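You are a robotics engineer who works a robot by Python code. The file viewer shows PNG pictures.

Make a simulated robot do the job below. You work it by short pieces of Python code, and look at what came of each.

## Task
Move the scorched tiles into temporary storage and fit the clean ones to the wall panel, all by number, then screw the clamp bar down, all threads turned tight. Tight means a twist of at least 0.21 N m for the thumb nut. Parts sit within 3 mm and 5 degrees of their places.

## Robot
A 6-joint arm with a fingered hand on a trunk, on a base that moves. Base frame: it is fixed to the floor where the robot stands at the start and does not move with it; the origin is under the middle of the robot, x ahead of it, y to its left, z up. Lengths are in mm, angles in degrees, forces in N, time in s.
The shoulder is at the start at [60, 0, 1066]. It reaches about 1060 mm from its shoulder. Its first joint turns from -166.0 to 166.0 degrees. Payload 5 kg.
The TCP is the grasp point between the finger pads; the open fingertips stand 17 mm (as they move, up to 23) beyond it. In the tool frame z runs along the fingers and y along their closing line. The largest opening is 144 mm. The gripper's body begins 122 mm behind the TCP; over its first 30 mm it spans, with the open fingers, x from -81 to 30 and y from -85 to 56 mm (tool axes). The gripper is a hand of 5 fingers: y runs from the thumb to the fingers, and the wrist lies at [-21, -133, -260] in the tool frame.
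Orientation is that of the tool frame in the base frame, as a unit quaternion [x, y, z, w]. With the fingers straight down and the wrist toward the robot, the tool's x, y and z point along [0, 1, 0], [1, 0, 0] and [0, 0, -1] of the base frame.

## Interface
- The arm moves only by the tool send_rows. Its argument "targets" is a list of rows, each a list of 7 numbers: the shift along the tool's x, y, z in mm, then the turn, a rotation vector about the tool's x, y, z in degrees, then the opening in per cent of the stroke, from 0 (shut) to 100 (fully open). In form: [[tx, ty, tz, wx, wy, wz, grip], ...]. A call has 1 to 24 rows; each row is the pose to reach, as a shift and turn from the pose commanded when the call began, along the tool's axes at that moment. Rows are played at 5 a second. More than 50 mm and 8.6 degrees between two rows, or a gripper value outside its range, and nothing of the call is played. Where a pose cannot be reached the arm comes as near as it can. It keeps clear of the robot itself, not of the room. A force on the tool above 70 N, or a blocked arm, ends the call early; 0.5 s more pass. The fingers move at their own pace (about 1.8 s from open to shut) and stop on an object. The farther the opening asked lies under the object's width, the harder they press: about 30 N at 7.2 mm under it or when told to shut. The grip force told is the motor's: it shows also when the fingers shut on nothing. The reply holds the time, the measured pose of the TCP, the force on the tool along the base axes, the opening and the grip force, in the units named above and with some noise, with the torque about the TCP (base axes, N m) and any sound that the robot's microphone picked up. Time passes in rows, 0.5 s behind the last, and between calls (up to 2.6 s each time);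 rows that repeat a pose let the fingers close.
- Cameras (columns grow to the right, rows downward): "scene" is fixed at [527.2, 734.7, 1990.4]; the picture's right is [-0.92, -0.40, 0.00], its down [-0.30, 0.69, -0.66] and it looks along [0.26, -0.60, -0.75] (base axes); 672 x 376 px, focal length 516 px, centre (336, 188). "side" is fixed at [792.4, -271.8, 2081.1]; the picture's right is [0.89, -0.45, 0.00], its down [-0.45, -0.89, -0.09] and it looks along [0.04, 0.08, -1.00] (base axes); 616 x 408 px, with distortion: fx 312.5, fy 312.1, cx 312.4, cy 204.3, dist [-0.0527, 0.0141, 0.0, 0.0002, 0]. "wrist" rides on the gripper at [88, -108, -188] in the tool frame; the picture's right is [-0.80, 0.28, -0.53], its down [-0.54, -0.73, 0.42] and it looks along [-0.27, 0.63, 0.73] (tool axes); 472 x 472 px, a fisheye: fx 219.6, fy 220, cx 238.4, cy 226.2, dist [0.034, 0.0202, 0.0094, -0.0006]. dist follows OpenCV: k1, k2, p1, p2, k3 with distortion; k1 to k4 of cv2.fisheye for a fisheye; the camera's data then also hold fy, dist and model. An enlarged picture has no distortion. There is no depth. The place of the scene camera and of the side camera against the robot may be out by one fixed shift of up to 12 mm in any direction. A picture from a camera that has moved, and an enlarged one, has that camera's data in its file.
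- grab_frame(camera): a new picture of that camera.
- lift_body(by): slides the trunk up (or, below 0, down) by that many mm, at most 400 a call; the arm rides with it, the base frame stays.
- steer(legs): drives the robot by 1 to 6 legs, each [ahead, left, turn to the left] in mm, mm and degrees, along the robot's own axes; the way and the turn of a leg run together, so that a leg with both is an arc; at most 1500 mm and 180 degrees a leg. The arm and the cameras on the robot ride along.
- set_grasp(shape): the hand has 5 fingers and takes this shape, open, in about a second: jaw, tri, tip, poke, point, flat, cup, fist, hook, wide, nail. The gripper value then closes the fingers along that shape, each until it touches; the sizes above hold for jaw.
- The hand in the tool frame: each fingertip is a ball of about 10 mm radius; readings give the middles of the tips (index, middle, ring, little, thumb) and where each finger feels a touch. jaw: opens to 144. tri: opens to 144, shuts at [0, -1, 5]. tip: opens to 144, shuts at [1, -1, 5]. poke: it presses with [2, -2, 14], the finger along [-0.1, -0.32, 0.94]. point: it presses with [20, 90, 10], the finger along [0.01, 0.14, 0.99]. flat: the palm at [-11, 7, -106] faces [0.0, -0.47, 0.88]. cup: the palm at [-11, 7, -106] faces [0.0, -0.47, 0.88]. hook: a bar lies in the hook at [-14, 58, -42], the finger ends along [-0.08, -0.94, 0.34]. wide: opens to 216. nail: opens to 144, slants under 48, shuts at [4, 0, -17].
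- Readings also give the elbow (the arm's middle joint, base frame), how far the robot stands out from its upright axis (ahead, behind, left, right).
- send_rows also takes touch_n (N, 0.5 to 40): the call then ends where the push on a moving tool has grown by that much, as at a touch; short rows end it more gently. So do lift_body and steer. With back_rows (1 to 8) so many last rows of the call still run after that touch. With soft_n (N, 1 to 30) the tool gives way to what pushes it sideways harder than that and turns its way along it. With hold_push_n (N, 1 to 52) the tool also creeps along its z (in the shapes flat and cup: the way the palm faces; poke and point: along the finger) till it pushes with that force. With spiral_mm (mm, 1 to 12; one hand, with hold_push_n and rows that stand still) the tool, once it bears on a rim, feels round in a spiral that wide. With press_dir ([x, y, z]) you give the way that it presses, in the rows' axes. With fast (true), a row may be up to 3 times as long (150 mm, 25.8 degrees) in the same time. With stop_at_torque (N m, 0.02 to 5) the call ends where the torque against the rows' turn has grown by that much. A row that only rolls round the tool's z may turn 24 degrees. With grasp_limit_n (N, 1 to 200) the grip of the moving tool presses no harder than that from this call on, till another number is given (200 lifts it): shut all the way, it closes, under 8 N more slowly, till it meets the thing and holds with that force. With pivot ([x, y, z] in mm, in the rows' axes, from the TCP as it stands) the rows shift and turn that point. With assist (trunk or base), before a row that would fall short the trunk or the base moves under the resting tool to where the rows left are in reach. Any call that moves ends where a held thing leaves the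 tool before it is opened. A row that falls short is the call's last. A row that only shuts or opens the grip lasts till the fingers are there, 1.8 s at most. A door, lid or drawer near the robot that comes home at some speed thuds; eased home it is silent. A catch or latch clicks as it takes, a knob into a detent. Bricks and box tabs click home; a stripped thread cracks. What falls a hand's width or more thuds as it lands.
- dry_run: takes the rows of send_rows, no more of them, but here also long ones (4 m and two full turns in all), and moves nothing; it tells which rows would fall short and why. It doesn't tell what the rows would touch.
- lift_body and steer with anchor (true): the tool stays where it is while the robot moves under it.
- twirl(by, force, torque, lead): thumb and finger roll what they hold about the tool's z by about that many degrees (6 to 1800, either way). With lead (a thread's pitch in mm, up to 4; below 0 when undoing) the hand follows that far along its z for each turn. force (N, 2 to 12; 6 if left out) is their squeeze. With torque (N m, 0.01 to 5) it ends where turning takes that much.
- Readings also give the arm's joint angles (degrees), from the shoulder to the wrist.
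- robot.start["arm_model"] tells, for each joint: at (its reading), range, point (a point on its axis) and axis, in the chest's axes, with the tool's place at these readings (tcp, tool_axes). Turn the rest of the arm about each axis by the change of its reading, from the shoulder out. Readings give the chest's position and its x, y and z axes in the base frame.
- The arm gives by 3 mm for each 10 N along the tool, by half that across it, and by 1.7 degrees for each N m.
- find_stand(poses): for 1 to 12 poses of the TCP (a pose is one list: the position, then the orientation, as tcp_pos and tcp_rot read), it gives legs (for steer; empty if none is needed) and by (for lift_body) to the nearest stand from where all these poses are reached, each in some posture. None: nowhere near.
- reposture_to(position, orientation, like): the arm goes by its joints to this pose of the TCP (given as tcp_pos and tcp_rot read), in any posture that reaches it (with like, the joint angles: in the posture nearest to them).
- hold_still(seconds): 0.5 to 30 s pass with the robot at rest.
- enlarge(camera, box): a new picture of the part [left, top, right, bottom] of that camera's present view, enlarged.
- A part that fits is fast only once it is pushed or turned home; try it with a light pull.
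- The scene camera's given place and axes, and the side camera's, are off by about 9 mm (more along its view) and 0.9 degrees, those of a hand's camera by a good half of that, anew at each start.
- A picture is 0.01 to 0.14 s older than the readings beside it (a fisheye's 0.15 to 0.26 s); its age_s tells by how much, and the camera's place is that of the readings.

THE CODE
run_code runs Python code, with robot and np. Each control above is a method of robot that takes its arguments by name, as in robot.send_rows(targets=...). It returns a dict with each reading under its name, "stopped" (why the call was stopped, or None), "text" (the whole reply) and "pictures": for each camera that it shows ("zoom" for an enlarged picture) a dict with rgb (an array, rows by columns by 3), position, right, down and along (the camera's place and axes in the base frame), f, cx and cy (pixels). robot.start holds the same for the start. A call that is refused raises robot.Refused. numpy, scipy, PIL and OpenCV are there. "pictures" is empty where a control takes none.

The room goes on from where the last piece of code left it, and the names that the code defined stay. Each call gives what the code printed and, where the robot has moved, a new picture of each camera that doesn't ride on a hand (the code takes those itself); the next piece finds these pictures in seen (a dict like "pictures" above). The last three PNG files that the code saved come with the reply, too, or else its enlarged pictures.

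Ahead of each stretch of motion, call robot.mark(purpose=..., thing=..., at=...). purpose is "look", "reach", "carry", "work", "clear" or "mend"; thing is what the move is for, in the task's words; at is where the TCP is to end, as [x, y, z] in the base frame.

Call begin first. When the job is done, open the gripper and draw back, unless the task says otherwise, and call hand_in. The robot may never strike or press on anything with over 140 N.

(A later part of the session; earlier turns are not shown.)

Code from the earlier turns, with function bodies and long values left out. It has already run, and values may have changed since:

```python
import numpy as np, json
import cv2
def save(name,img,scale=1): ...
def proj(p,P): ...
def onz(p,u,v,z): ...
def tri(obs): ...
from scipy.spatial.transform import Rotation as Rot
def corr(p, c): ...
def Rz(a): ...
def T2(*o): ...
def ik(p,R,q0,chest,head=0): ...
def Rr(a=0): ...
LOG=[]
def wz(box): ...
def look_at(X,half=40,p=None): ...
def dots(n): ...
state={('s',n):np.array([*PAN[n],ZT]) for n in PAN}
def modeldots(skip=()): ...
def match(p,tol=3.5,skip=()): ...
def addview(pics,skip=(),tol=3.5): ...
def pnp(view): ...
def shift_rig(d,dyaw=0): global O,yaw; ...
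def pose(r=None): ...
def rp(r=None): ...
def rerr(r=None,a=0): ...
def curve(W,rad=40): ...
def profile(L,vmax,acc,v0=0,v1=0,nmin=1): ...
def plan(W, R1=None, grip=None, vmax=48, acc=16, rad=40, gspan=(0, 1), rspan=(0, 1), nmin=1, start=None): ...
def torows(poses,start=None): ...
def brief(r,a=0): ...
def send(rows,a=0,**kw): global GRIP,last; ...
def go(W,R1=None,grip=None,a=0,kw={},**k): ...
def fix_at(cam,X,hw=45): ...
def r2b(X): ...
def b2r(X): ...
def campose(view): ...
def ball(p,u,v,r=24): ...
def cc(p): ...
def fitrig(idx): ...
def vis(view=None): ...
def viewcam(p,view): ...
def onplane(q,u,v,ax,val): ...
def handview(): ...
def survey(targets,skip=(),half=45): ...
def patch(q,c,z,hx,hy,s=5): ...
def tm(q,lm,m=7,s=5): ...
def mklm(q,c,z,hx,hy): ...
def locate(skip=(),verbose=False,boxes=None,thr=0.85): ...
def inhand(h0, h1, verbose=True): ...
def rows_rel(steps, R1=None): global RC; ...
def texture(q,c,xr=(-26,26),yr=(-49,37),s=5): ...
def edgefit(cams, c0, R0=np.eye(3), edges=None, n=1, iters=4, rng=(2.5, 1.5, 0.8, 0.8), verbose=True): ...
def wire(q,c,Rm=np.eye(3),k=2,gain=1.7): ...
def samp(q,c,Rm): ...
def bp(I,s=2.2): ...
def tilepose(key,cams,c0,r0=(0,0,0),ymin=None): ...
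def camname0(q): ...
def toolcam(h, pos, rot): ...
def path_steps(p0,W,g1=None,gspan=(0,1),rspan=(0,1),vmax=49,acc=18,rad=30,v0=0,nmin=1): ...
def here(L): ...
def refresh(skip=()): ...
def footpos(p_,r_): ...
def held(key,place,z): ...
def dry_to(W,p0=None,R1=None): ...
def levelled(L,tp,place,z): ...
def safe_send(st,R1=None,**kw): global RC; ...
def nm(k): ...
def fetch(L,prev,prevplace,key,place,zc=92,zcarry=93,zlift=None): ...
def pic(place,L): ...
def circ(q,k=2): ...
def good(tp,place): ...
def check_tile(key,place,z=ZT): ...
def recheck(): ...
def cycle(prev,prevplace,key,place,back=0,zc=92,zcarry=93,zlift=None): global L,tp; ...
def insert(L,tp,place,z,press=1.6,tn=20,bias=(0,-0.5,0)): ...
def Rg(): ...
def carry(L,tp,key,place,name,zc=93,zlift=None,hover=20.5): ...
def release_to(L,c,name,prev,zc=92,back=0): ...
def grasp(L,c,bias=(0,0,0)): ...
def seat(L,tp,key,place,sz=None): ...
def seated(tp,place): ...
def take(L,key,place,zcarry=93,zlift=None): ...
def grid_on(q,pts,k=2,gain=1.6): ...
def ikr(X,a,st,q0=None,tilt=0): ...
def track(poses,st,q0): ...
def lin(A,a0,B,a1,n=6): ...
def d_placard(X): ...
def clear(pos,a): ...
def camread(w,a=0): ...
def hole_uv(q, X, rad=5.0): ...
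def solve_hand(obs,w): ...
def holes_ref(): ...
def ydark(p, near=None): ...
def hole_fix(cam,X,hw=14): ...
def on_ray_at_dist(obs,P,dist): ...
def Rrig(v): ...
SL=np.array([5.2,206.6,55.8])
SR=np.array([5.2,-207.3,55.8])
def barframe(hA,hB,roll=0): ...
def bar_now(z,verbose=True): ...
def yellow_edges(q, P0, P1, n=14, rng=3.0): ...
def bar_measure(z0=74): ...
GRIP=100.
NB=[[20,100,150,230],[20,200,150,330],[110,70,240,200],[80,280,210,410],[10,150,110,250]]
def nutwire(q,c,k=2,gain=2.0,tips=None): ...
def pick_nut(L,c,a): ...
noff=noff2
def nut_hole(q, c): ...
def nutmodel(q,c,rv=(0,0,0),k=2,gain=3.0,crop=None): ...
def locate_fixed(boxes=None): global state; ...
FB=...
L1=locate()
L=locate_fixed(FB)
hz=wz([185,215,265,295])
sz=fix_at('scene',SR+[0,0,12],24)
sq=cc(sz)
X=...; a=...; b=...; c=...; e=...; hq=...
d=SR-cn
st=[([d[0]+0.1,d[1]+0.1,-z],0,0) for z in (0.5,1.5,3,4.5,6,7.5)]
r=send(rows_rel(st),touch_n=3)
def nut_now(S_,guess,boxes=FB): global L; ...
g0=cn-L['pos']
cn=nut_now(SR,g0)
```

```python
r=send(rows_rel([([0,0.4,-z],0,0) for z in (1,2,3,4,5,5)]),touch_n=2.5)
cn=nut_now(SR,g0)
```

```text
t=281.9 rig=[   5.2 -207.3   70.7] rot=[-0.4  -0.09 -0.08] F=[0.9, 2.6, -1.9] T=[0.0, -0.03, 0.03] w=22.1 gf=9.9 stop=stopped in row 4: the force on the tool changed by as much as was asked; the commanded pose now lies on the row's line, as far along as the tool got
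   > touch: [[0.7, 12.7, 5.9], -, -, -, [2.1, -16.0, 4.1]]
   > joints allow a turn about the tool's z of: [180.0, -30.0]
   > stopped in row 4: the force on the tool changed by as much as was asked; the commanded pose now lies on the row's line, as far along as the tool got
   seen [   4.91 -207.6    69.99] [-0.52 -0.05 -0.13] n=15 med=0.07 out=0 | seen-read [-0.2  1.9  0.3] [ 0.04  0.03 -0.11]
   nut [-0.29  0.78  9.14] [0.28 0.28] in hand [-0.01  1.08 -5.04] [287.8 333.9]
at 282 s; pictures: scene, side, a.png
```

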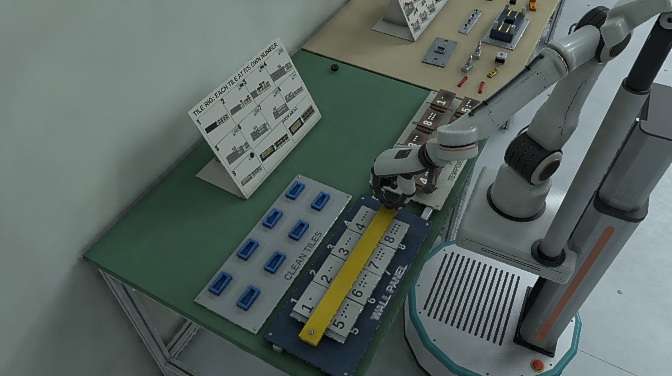

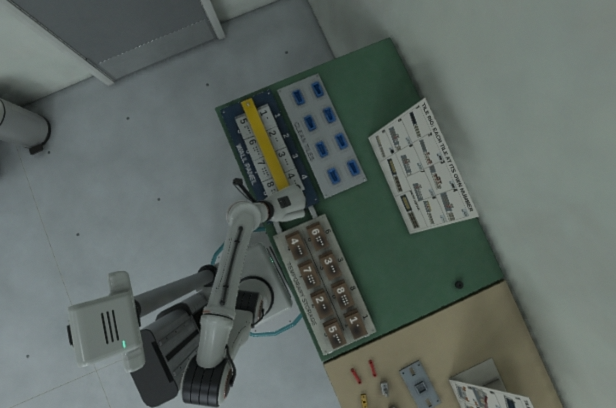

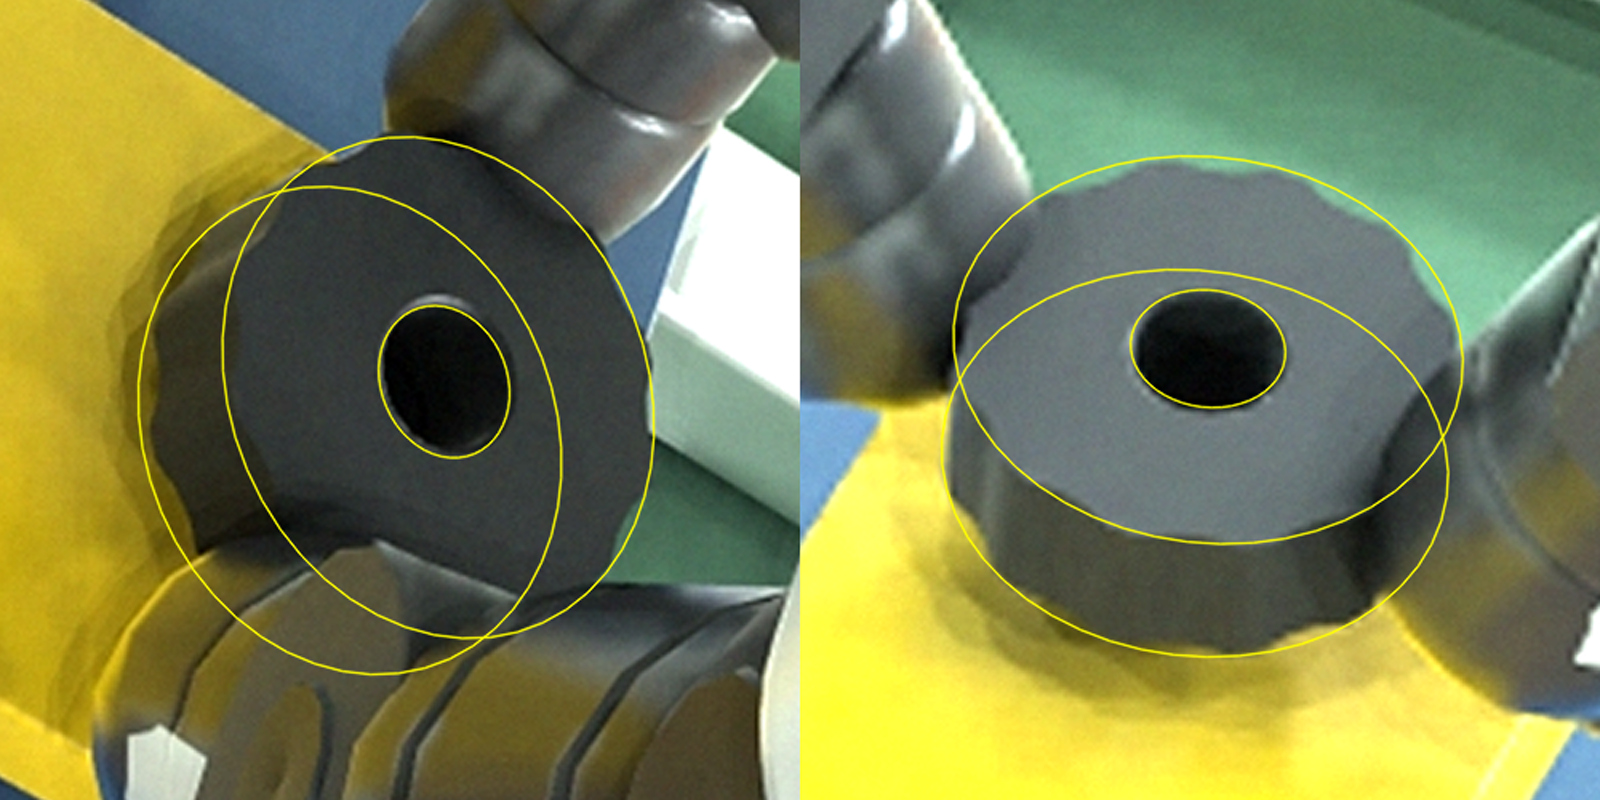

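```python
robot.mark(purpose='work',thing='thumb nut',at=r2b(L['pos']-[0,0,5]).round(0).tolist())
r=send(rows_rel([([0.1,0.6,-0.4],0,0)]))
r=robot.twirl(by=720,force=6,torque=0.25,lead=1.25); last=r; LOG.append(r); brief(r); print(r['fingertips'])
cn=nut_now(SR,g0)
```

```text
t=282.3 rig=[   5.6 -207.    70.3] rot=[-0.4  -0.09 -0.08] F=[-0.3, 1.6, -0.2] T=[0.02, 0.01, 0.02] w=22.2 gf=9.7 stop=None
   > touch: [[0.9, 12.6, 6.4], -, -, -, [2.5, -16.3, 4.5]]
   > joints allow a turn about the tool's z of: [180.0, -30.0]
t=318.3 rig=[   4.1 -208.1   66.6] rot=[-0.41  0.07 -0.08] F=[0.3, -0.3, -0.3] T=[-0.02, 0.02, 0.01] w=30.8 gf=0.1 stop=None
   > fingers rolled: 718.0
   > strokes: 18
[[6.3, 25.1, 5.6], [-12.1, -4.3, -72.6], [-34.6, -7.7, -84.6], [-51.6, -11.1, -93.8], [-4.4, -28.3, 3.6]]
   seen [   5.15 -207.93   67.45] [-0.53  0.03 -0.19] n=15 med=0.07 out=0 | seen-read [-0.5  0.1  0.5] [ 0.02 -0.01  0.02]
   nut [-0.03  0.26  4.86] [0.42 0.42] in hand [ 0.02  0.9  -6.79] [284.5 336.2]
at 318 s; pictures: scene, side, a.png
```

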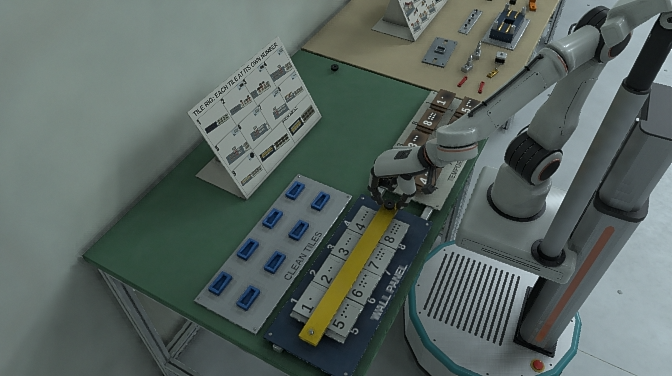

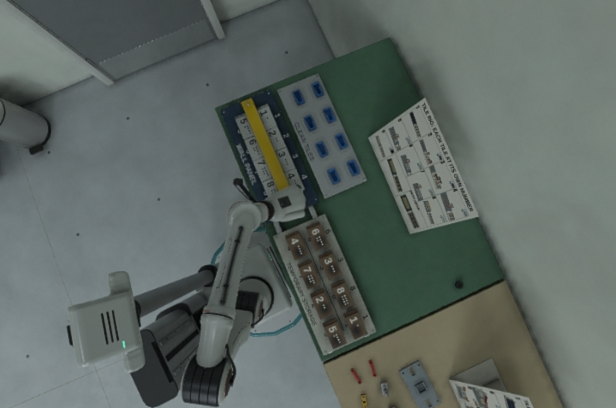

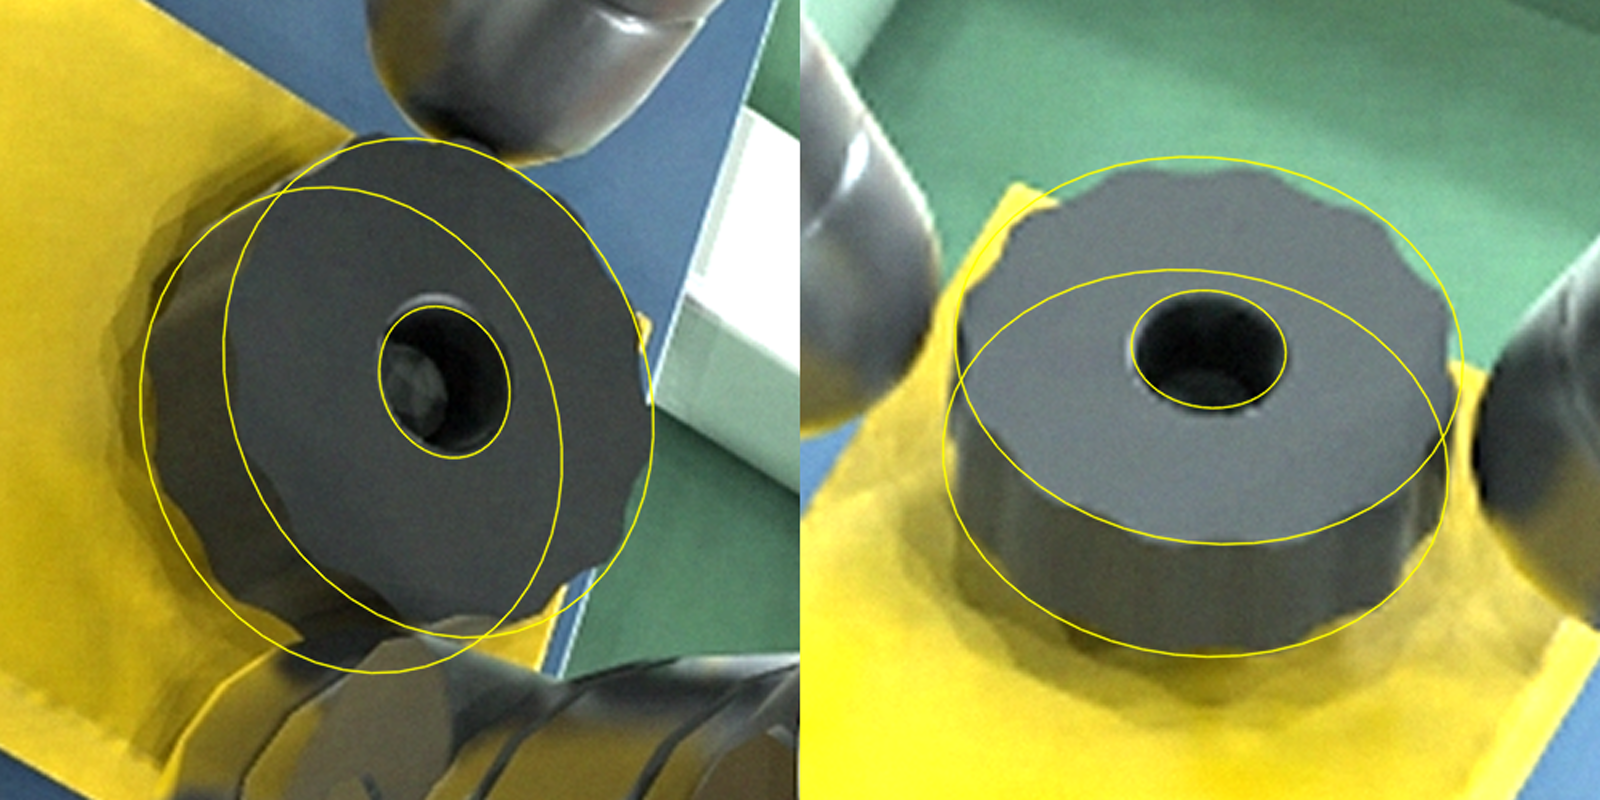

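```python
print(last['text'])
print(GRIP, rp())
```

```text
clock: 318.3
tcp_pos: [786.6, -133.7, 940.3]
tcp_rot: [0.729, 0.684, -0.003, 0.002]
contact_force: [0.3, -0.3, -0.3]
torque: [-0.02, 0.02, 0.01]
grip_width: 30.8
grip_force: 0.1
shape: tip
fingertips: [[6.3, 25.1, 5.6], [-12.1, -4.3, -72.6], [-34.6, -7.7, -84.6], [-51.6, -11.1, -93.8], [-4.4, -28.3, 3.6]]
joint angles: [-56.0, -19.0, 0.0, 135.4, -58.0, 60.0, 66.6]
elbow: [437.0, -466.4, 1350.2]
trunk travel left (down, up): [-411.0, 179.0]
robot x, y, heading: [420.5, -396.8, 0.0]
stands out: [428.0, 319.0, 381.0, 319.0]
chest position: [420.0, -398.0, 1001.8]
chest axes: [[1.0, -0.0037, 0.0], [0.0037, 1.0, -0.0009], [0.0, 0.0009, 1.0]]
fingers rolled: 718.0
strokes: 18
0.0 [   4.13958961 -208.07033132   66.59702959]
at 318 s; pictures: none, as the robot has not moved
```

```python
GRIP=21.4
robot.mark(purpose="work",thing="thumb nut",at=r2b(rp()+[0,0,-3]).round(0).tolist())
r=send(rows_rel([([0,0,-1.8],1,GRIP)]),touch_n=4)
r=robot.twirl(by=720,force=6,torque=0.25,lead=2.0); last=r; LOG.append(r); brief(r)
print(r['text'])
```

```text
t=319.1 rig=[   4.4 -208.4   65.5] rot=[-0.41  0.07 -0.08] F=[-0.4, 0.7, -0.3] T=[0.01, 0.02, 0.04] w=28.7 gf=0.1 stop=None
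   > joints allow a turn about the tool's z of: [180.0, -30.0]
t=388.2 rig=[ -10.6 -203.2   63.4] rot=[  -1.68    0.32 -102.06] F=[-2.6, 0.6, 0.0] T=[0.0, 0.0, 0.05] w=26.6 gf=0.1 stop=None
   > mean force: [-3.26, 2.13, 0.01]
   > touch: [[6.4, 13.0, 4.1], -, -, -, [6.4, -11.8, 3.0]]
   > fingers rolled: 548.0
   > strokes: 14
clock: 388.2
tcp_pos: [772.3, -128.0, 937.1]
tcp_rot: [0.991, -0.136, -0.011, 0.007]
contact_force: [-2.6, 0.6, 0.0]
mean force: [-3.26, 2.13, 0.01]
torque: [0.0, 0.0, 0.05]
grip_width: 26.6
grip_force: 0.1
shape: tip
fingertips: [[1.0, 18.8, 4.4], [-11.8, -3.4, -84.4], [-36.1, -5.8, -92.8], [-51.7, -7.6, -99.8], [0.4, -18.7, 3.2]]
touch: [[6.4, 13.0, 4.1], -, -, -, [6.4, -11.8, 3.0]]
joint angles: [-52.6, 14.1, 0.0, 100.9, -56.9, 125.6, 115.0]
elbow: [556.4, -301.1, 1338.8]
trunk travel left (down, up): [-411.0, 179.0]
robot x, y, heading: [420.5, -396.8, 0.0]
stands out: [492.0, 319.0, 465.0, 319.0]
chest position: [420.6, -396.8, 1001.9]
chest axes: [[1.0, -0.0037, -0.0002], [0.0037, 1.0, -0.0014], [0.0002, 0.0014, 1.0]]
fingers rolled: 548.0
strokes: 14
at 388 s; pictures: scene, side
```

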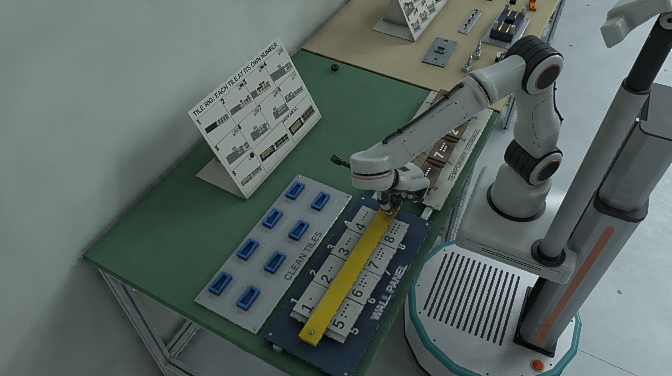

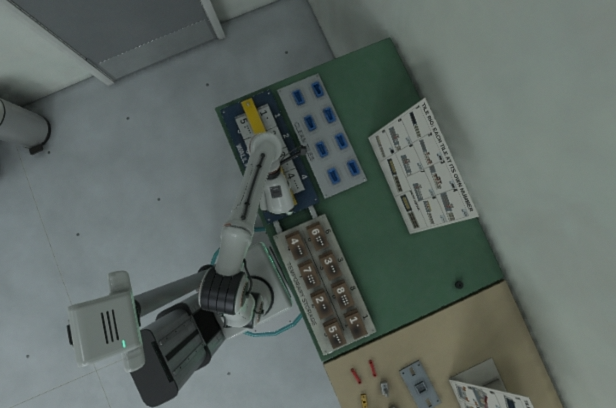

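```python
print({k:v for k,v in r.items() if k not in('text','pictures')})
w=robot.grab_frame(camera='wrist')['pictures']['wrist']
hz=wz([165,185,295,315])
sq=fix_at('scene',SR+[0,0,0],30)
sd=fix_at('side',SR+[0,0,0],30)
from PIL import Image
save('a.png',w['rgb'],2)
save('b.png',hz['rgb'],1.5)
save('c.png',sq['rgb'],1.5)
```

```text
{'stopped': None, 'clock': 388.2, 'tcp_pos': [772.3, -128.0, 937.1], 'tcp_rot': [0.991, -0.136, -0.011, 0.007], 'contact_force': [-2.6, 0.6, 0.0], 'mean force': [-3.26, 2.13, 0.01], 'torque': [0.0, 0.0, 0.05], 'grip_width': 26.6, 'grip_force': 0.1, 'shape': 'tip', 'fingertips': [[1.0, 18.8, 4.4], [-11.8, -3.4, -84.4], [-36.1, -5.8, -92.8], [-51.7, -7.6, -99.8], [0.4, -18.7, 3.2]], 'touch': [[6.4, 13.0, 4.1], None, None, None, [6.4, -11.8, 3.0]], 'joint angles': [-52.6, 14.1, 0.0, 100.9, -56.9, 125.6, 115.0], 'elbow': [556.4, -301.1, 1338.8], 'trunk travel left (down, up)': [-411.0, 179.0], 'robot x, y, heading': [420.5, -396.8, 0.0], 'stands out': [492.0, 319.0, 465.0, 319.0], 'chest position': [420.6, -396.8, 1001.9], 'chest axes': [[1.0, -0.0037, -0.0002], [0.0037, 1.0, -0.0014], [0.0002, 0.0014, 1.0]], 'fingers rolled': 548.0, 'strokes': 14}
at 388 s; pictures: a.png, b.png, c.png
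```

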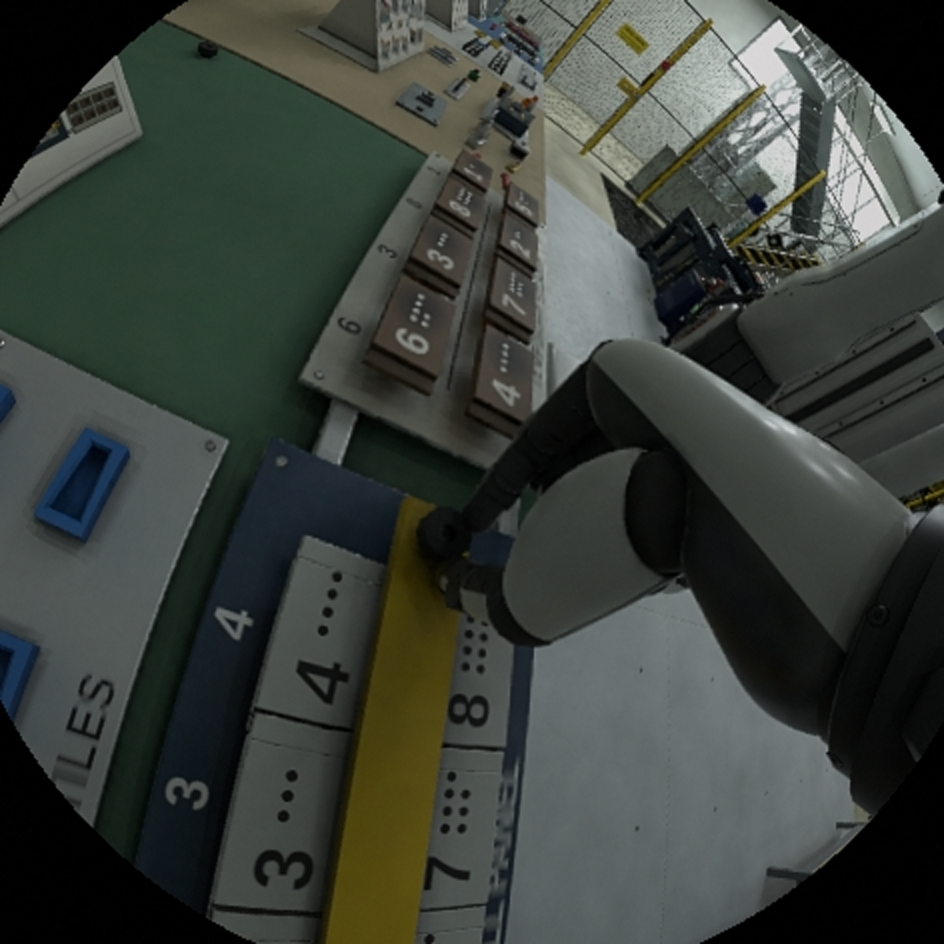

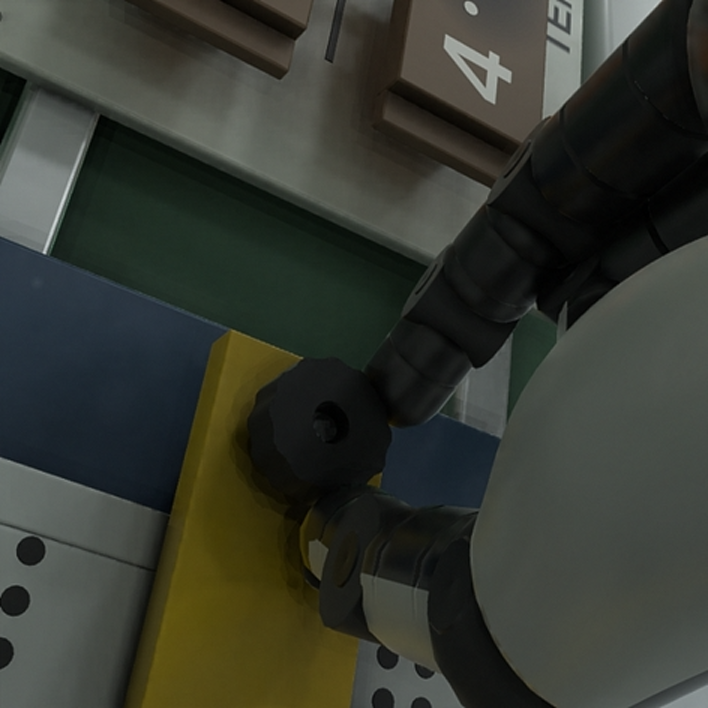

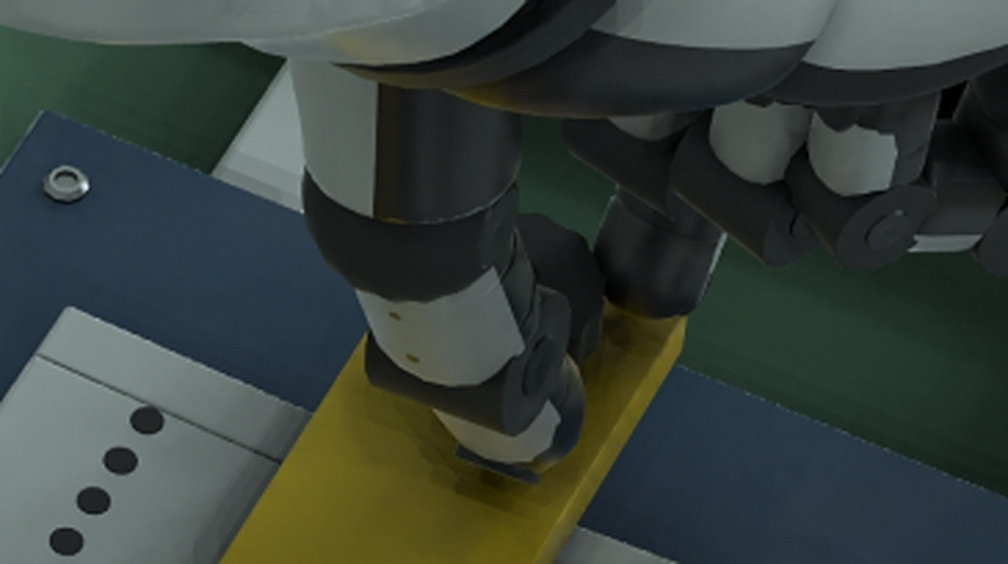

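```python
print(FB); print(NB)
print(camread(w,-102))
print(LOG[-3]['text'])
```

```text
[[20, 100, 150, 230], [20, 200, 150, 330], [130, 175, 260, 305], [80, 280, 210, 410], [110, 70, 240, 200], [190, 70, 320, 200], [10, 250, 110, 350], [150, 310, 270, 430]]
[[20, 100, 150, 230], [20, 200, 150, 330], [110, 70, 240, 200], [80, 280, 210, 410], [10, 150, 110, 250]]
(array([ -10.8405734 , -203.27982113,   63.1913705 ]), array([-0.52364299,  1.35492458, -0.01039944]))
clock: 318.3
tcp_pos: [786.6, -133.7, 940.3]
tcp_rot: [0.729, 0.684, -0.003, 0.002]
contact_force: [0.3, -0.3, -0.3]
torque: [-0.02, 0.02, 0.01]
grip_width: 30.8
grip_force: 0.1
shape: tip
fingertips: [[6.3, 25.1, 5.6], [-12.1, -4.3, -72.6], [-34.6, -7.7, -84.6], [-51.6, -11.1, -93.8], [-4.4, -28.3, 3.6]]
joint angles: [-56.0, -19.0, 0.0, 135.4, -58.0, 60.0, 66.6]
elbow: [437.0, -466.4, 1350.2]
trunk travel left (down, up): [-411.0, 179.0]
robot x, y, heading: [420.5, -396.8, 0.0]
stands out: [428.0, 319.0, 381.0, 319.0]
chest position: [420.0, -398.0, 1001.8]
chest axes: [[1.0, -0.0037, 0.0], [0.0037, 1.0, -0.0009], [0.0, 0.0009, 1.0]]
fingers rolled: 718.0
strokes: 18
at 388 s; pictures: none, as the robot has not moved
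```

```python
B2=[[40,160,170,290],[0,200,110,310],[60,270,190,400],[120,110,250,240],[30,330,160,460]]
L=locate_fixed(B2)
hz=wz([185,225,265,305]); hq=corr(hz,L['c'])
for zz in (3,4,5):
    c=SR+[0,0,zz]; a=nut_hole(hq,c); print(zz,a,proj(hq,r2b(c))[0])
# ray against the stud's axis
for zz in (2,3,4,5,6):
    print(zz,b2r(onz(hq,*a,r2b(SR+[0,0,zz])[2]))-SR)
save('a.png',nutmodel(hq,SR+[0,0,4],crop=400),1.2)
```

```text
seen [  -9.04 -201.29   63.47] [-1.4900e+00 -2.0000e-02 -1.0218e+02] n=16 med=0.25 out=3 | seen-read [1.8 2.  0.3] [ 0.1  -0.53 -0.18]
3 (238.85559844970703, 231.7095718383789) [233.31812524 224.32034198]
4 (238.86096572875977, 231.69622802734375) [235.92749398 222.77730219]
5 (238.82341766357422, 231.71027755737305) [238.55291426 221.22477039]
2 [-1.92710756  0.55949765  2.        ]
3 [-1.4230266   1.05061315  3.        ]
4 [-0.91894565  1.54172865  4.        ]
5 [-0.41486469  2.03284415  5.        ]
6 [0.08921626 2.52395965 6.        ]
at 388 s; pictures: a.png
```

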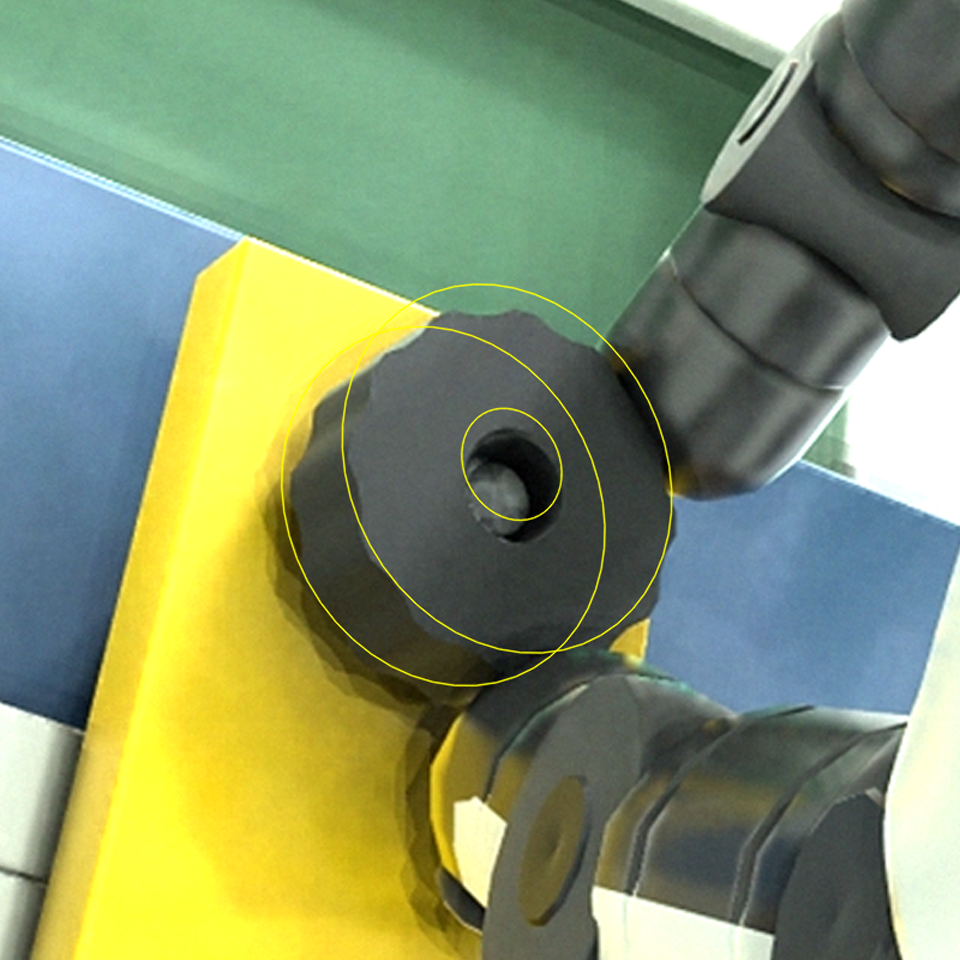

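```python
A=-102
RC=pose(last)[1]; U,_,Vt=np.linalg.svd(RC); RC=U@Vt
ty=Rz(np.radians(A))@[1,0,0]; tx=Rz(np.radians(A))@[0,1,0]
d=13.0*tx+0.6*ty+[0,0,-1.0]
robot.mark(purpose="mend",thing="thumb nut",at=r2b(rp()+d).round(0).tolist())
r=send(rows_rel([(d*0,0,28),(d*0.3,0.3,28),(d*0.7,0.7,28),(d,1,28)],Rr(A)),a=A,touch_n=5)
print(r['fingertips'])
r=robot.hold_still(seconds=0.5); last=r; LOG.append(r); brief(r,A)
L=locate_fixed(B2); hz=wz([195,215,275,295]); hq=corr(hz,L['c'])
a=nut_hole(hq,SR+[0,0,3.5]); cn=b2r(onz(hq,*a,r2b(SR+[0,0,3.5])[2])); print(cn-SR,'tool',(cn-L['pos'])@tx,(cn-L['pos'])@ty-1.4,(cn-L['pos'])[2])
save('a.png',nutmodel(hq,cn,crop=400),1.2)
```

```text
t=389.9 rig=[   3.6 -207.2   63.1] rot=[ 0.01  0.11 -0.06] F=[-0.6, -0.2, 0.9] T=[0.06, -0.03, 0.02] w=43.5 gf=0.1 stop=None
   > touch: [-, -, -, -, [4.7, -36.0, 17.4]]
   > joints allow a turn about the tool's z of: [70.0, -130.0]
[[-0.4, 31.2, 5.2], [-13.1, -6.5, -67.0], [-35.2, -9.7, -78.6], [-52.8, -12.3, -87.8], [-0.5, -31.3, 3.2]]
t=390.5 rig=[   3.5 -207.2   63. ] rot=[-0.11  0.12 -0.06] F=[-0.3, 0.4, 1.6] T=[0.02, 0.0, 0.03] w=43.3 gf=0.1 stop=None
   > mean force: [-0.02, 0.56, 1.12]
   > touch: [-, -, -, -, [5.5, -36.0, 17.4]]
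   seen [   4.53 -205.04   63.14] [ 4.0000e-02 -2.5000e-01 -1.0223e+02] n=18 med=0.25 out=3 | seen-read [ 1.4  2.3 -0.2] [ 0.18 -0.42 -0.21]
[-1.31237792  1.1774394   3.5       ] tool -0.4016245463152823 -0.21089991352877901 -3.8398525401810133
at 390 s; pictures: scene, side, a.png
```

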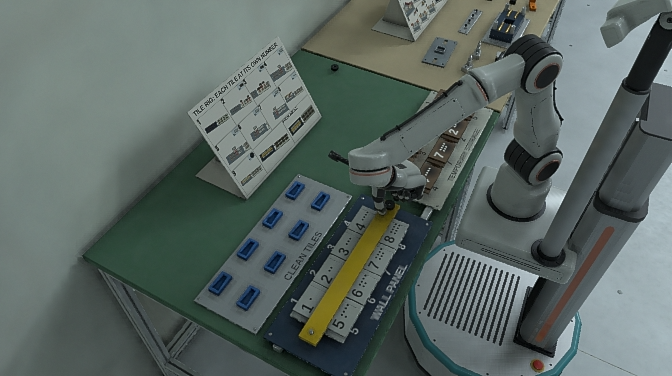

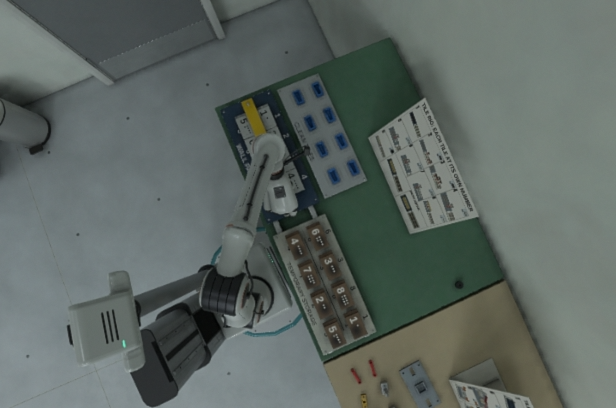

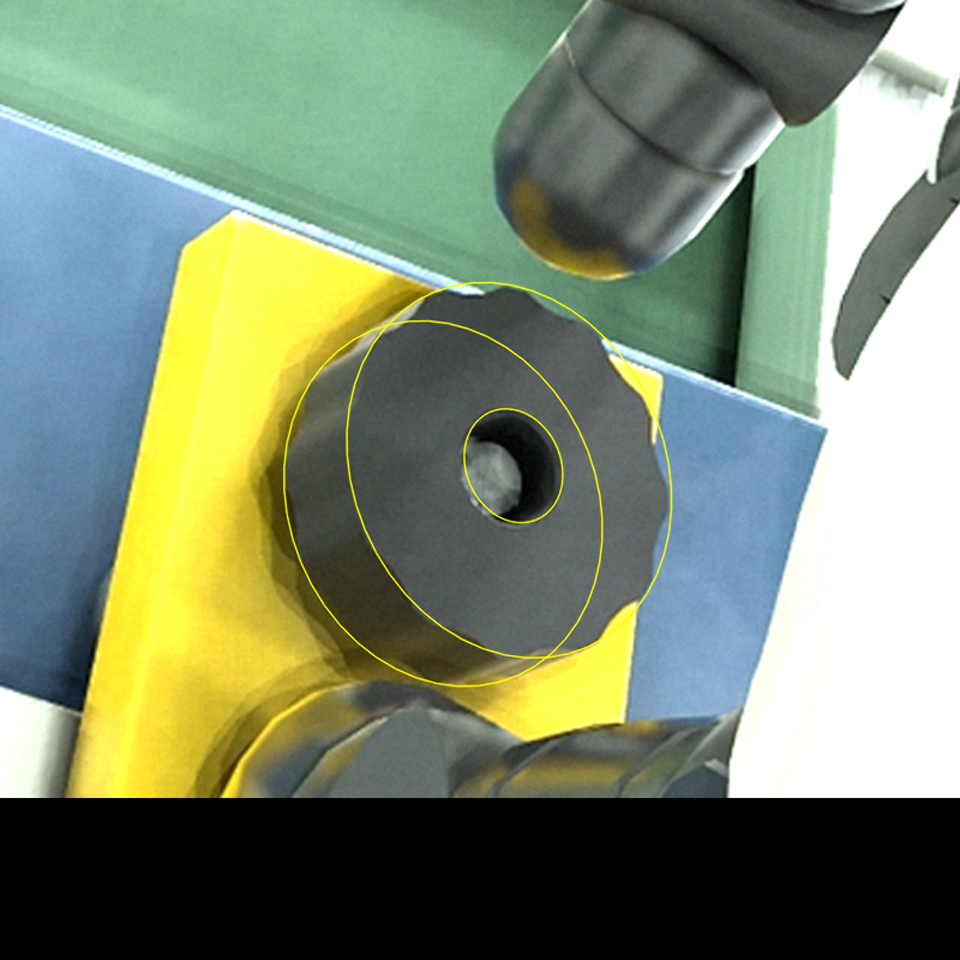

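```python
r=send(rows_rel([([0,0,0.6],1,24),([0,0,0.6],1,0),([0,0,0.6],1,0),([0,0,0.6],1,0)]),a=A,grasp_limit_n=25)
print(r['fingertips'])
```

```text
t=392.2 rig=[   1.9 -206.3   64. ] rot=[-0.22  0.13 -0.06] F=[1.2, 2.1, 0.0] T=[-0.04, 0.01, 0.03] w=29.7 gf=24.8 stop=None
   > mean force: [0.96, 2.34, 0.38]
   > touch: [[0.2, 14.8, 3.2], -, -, -, [0.5, -15.0, 4.8]]
   > joints allow a turn about the tool's z of: [70.0, -130.0]
[[1.7, 21.4, 3.5], [-11.7, -5.4, -82.1], [-35.2, -7.8, -91.7], [-52.2, -7.5, -98.8], [-0.2, -23.6, 3.9]]
at 392 s; pictures: scene, side
```

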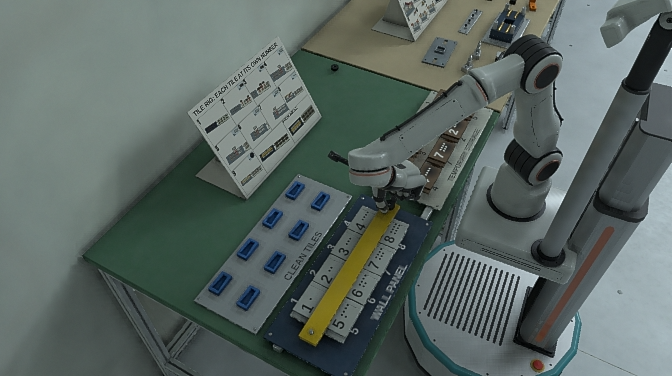

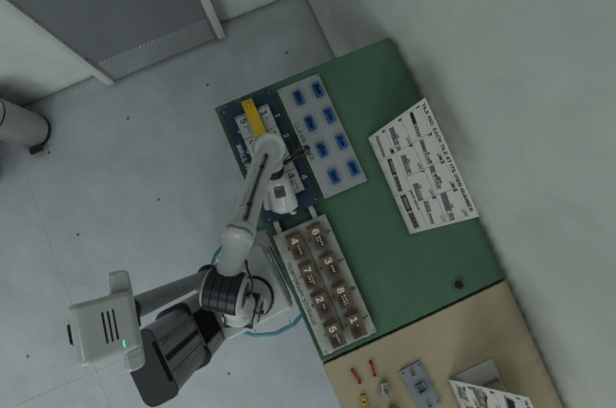

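```python
robot.mark(purpose="work",thing="thumb nut",at=r2b(rp()).round(0).tolist())
rows=[[0,0,0,0,0,2.0*i,0] for i in range(1,25)]
r=send(rows,a=A,stop_at_torque=0.25,pivot=[0.3,0,0])
print(r['fingertips'])
```

```text
t=397.6 rig=[   1.9 -206.3   64.2] rot=[ -0.13  -0.22 -30.7 ] F=[-1.0, 2.2, 0.0] T=[0.01, -0.02, 0.22] w=28.5 gf=25.0 stop=stopped in row 17: the torque grew by the amount asked; the commanded pose is now the measured one
   > touch: [[0.5, 14.1, 3.9], -, -, -, [1.0, -15.5, 3.5]]
   > joints allow a turn about the tool's z of: [40.0, -160.0]
   > stopped in row 17: the torque grew by the amount asked; the commanded pose is now the measured one
[[1.1, 20.5, 4.4], [-12.4, -2.5, -82.9], [-36.5, -7.0, -93.3], [-52.3, -8.7, -99.5], [2.3, -22.2, 3.5]]
at 398 s; pictures: scene, side
```

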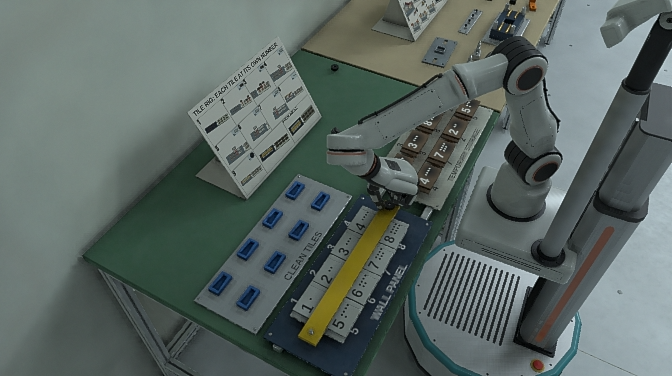

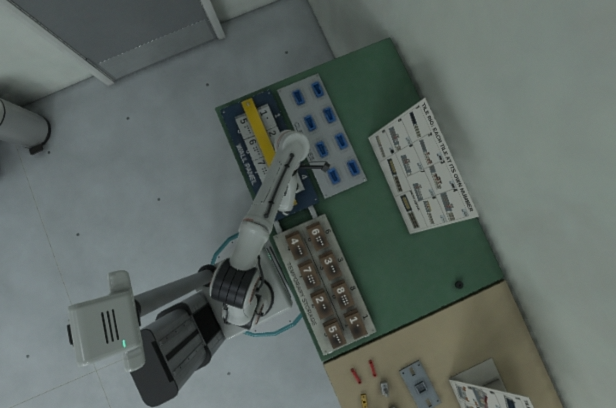

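```python
A=-132.7
r=robot.hold_still(seconds=0.5); last=r; LOG.append(r); brief(r,A)
hz2=wz([195,215,275,295])
s1=fix_at('scene',SL+[0,-30,-10],30)
g=lambda im,k: np.clip(255*(im/255.*k)**0.8,0,255).astype(np.uint8)
save('a.png',np.hstack([g(hz['rgb'],3),g(hz2['rgb'],3)]),1.5)
q=cc(s1)
bar=np.array([[5.2-22,230,44.2],[5.2+22,230,44.2],[5.2+22,120,44.2],[5.2-22,120,44.2],[5.2-22,230,44.2]])
t=np.linspace(0,2*np.pi,40)
save('b.png',grid_on(q,[(SL+np.stack([4*np.cos(t),4*np.sin(t),0*t],1),''),(SL+np.stack([6*np.cos(t),6*np.sin(t),0*t-11.6],1),'')],k=1.5 if False else 2,gain=1.3),1)
print([ (l['clock'],l['torque'][2]) for l in LOG[-16:]])
```

```text
t=398.1 rig=[   1.7 -206.1   64.2] rot=[-0.18 -0.18  0.  ] F=[-1.2, 3.7, -0.2] T=[0.02, -0.02, 0.26] w=28.5 gf=25.5 stop=None
   > mean force: [-1.12, 3.28, -0.43]
   > touch: [[1.0, 14.2, 4.2], -, -, -, [3.0, -14.3, 3.9]]
[(270.7, 0.02), (272.8, 0.04), (274.3, 0.01), (278.4, -0.03), (278.9, 0.03), (280.5, 0.0), (281.9, 0.03), (282.3, 0.02), (318.3, 0.01), (319.1, 0.04), (388.2, 0.05), (389.9, 0.02), (390.5, 0.03), (392.2, 0.03), (397.6, 0.22), (398.1, 0.26)]
at 398 s; pictures: scene, side, a.png, b.png
```

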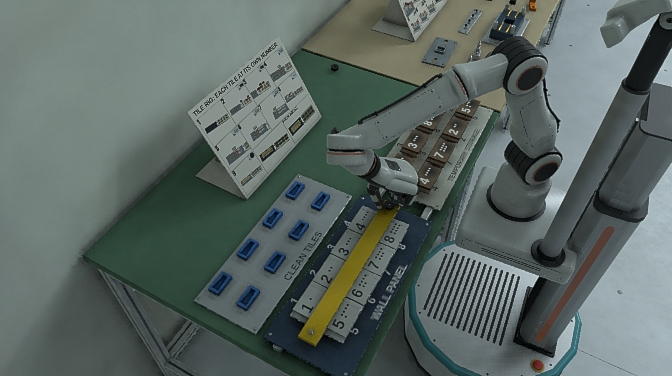

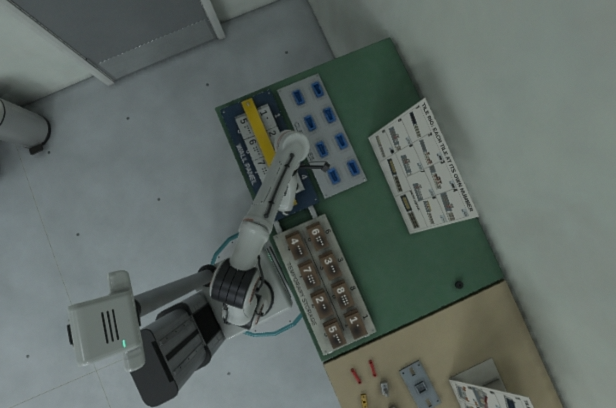

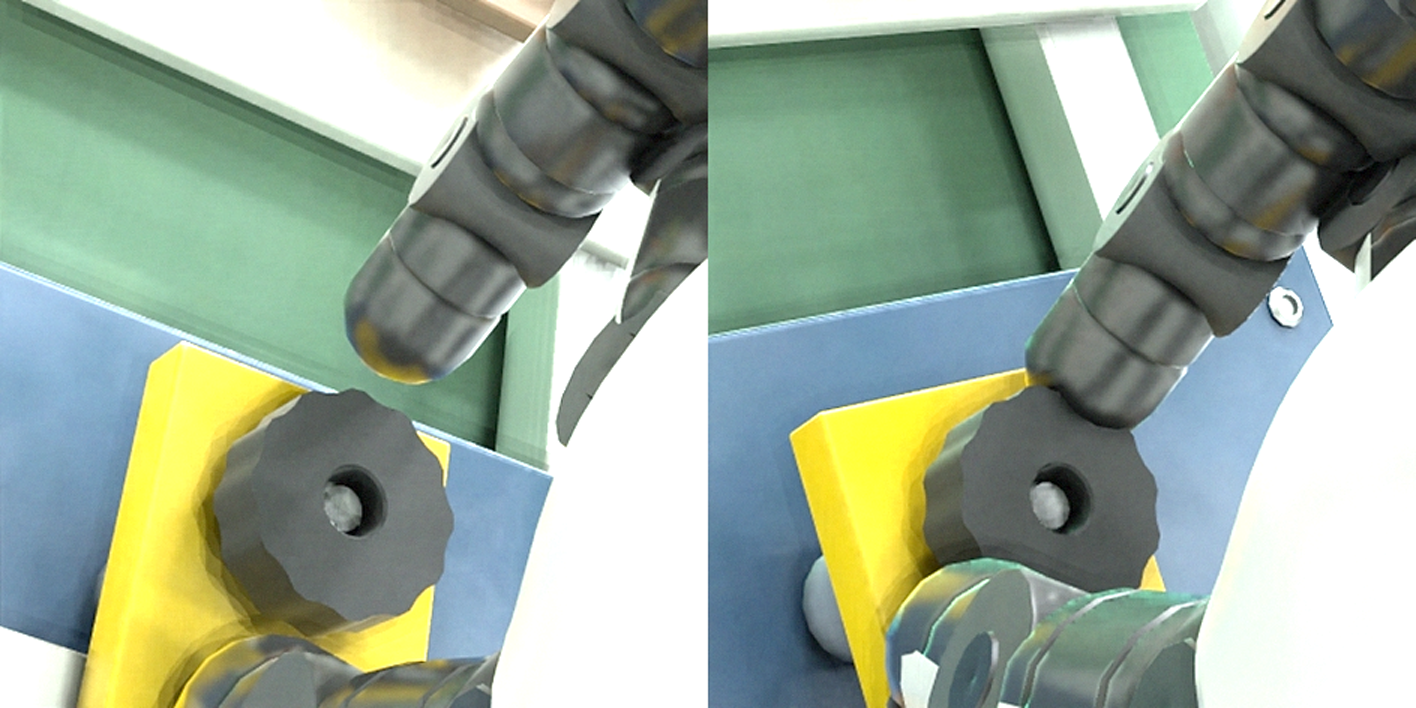

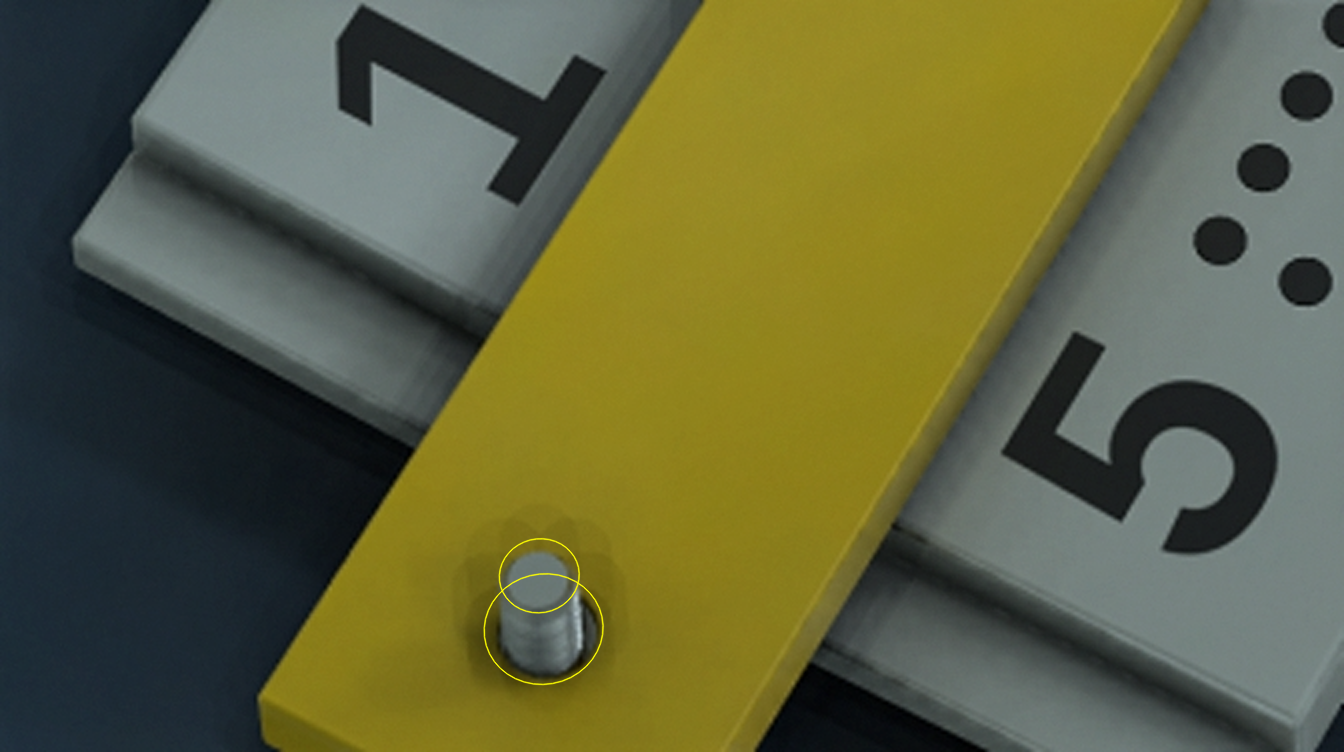

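```python
rows=[[0,0,0,0,0,1.0*i,0] for i in range(1,11)]
r=send(rows,a=A,stop_at_torque=0.08,pivot=[0.8,0,0])
print(r['fingertips'])
hz3=wz([195,215,275,295])
save('a.png',np.hstack([g(hz2['rgb'],3),g(hz3['rgb'],3)]),1.5)
```

```text
t=401.8 rig=[   2.3 -206.3   64.2] rot=[ 0.06 -0.87 -9.79] F=[2.8, -0.3, -0.3] T=[-0.04, 0.05, 0.29] w=28.6 gf=24.8 stop=None
   > touch: [[1.3, 15.2, 3.9], -, -, -, [0.5, -15.6, 3.5]]
   > joints allow a turn about the tool's z of: [30.0, -170.0]
[[1.1, 20.5, 4.4], [-12.4, -2.5, -82.9], [-36.5, -7.0, -93.3], [-52.3, -8.7, -99.5], [1.0, -22.9, 2.9]]
at 402 s; pictures: scene, side, a.png
```

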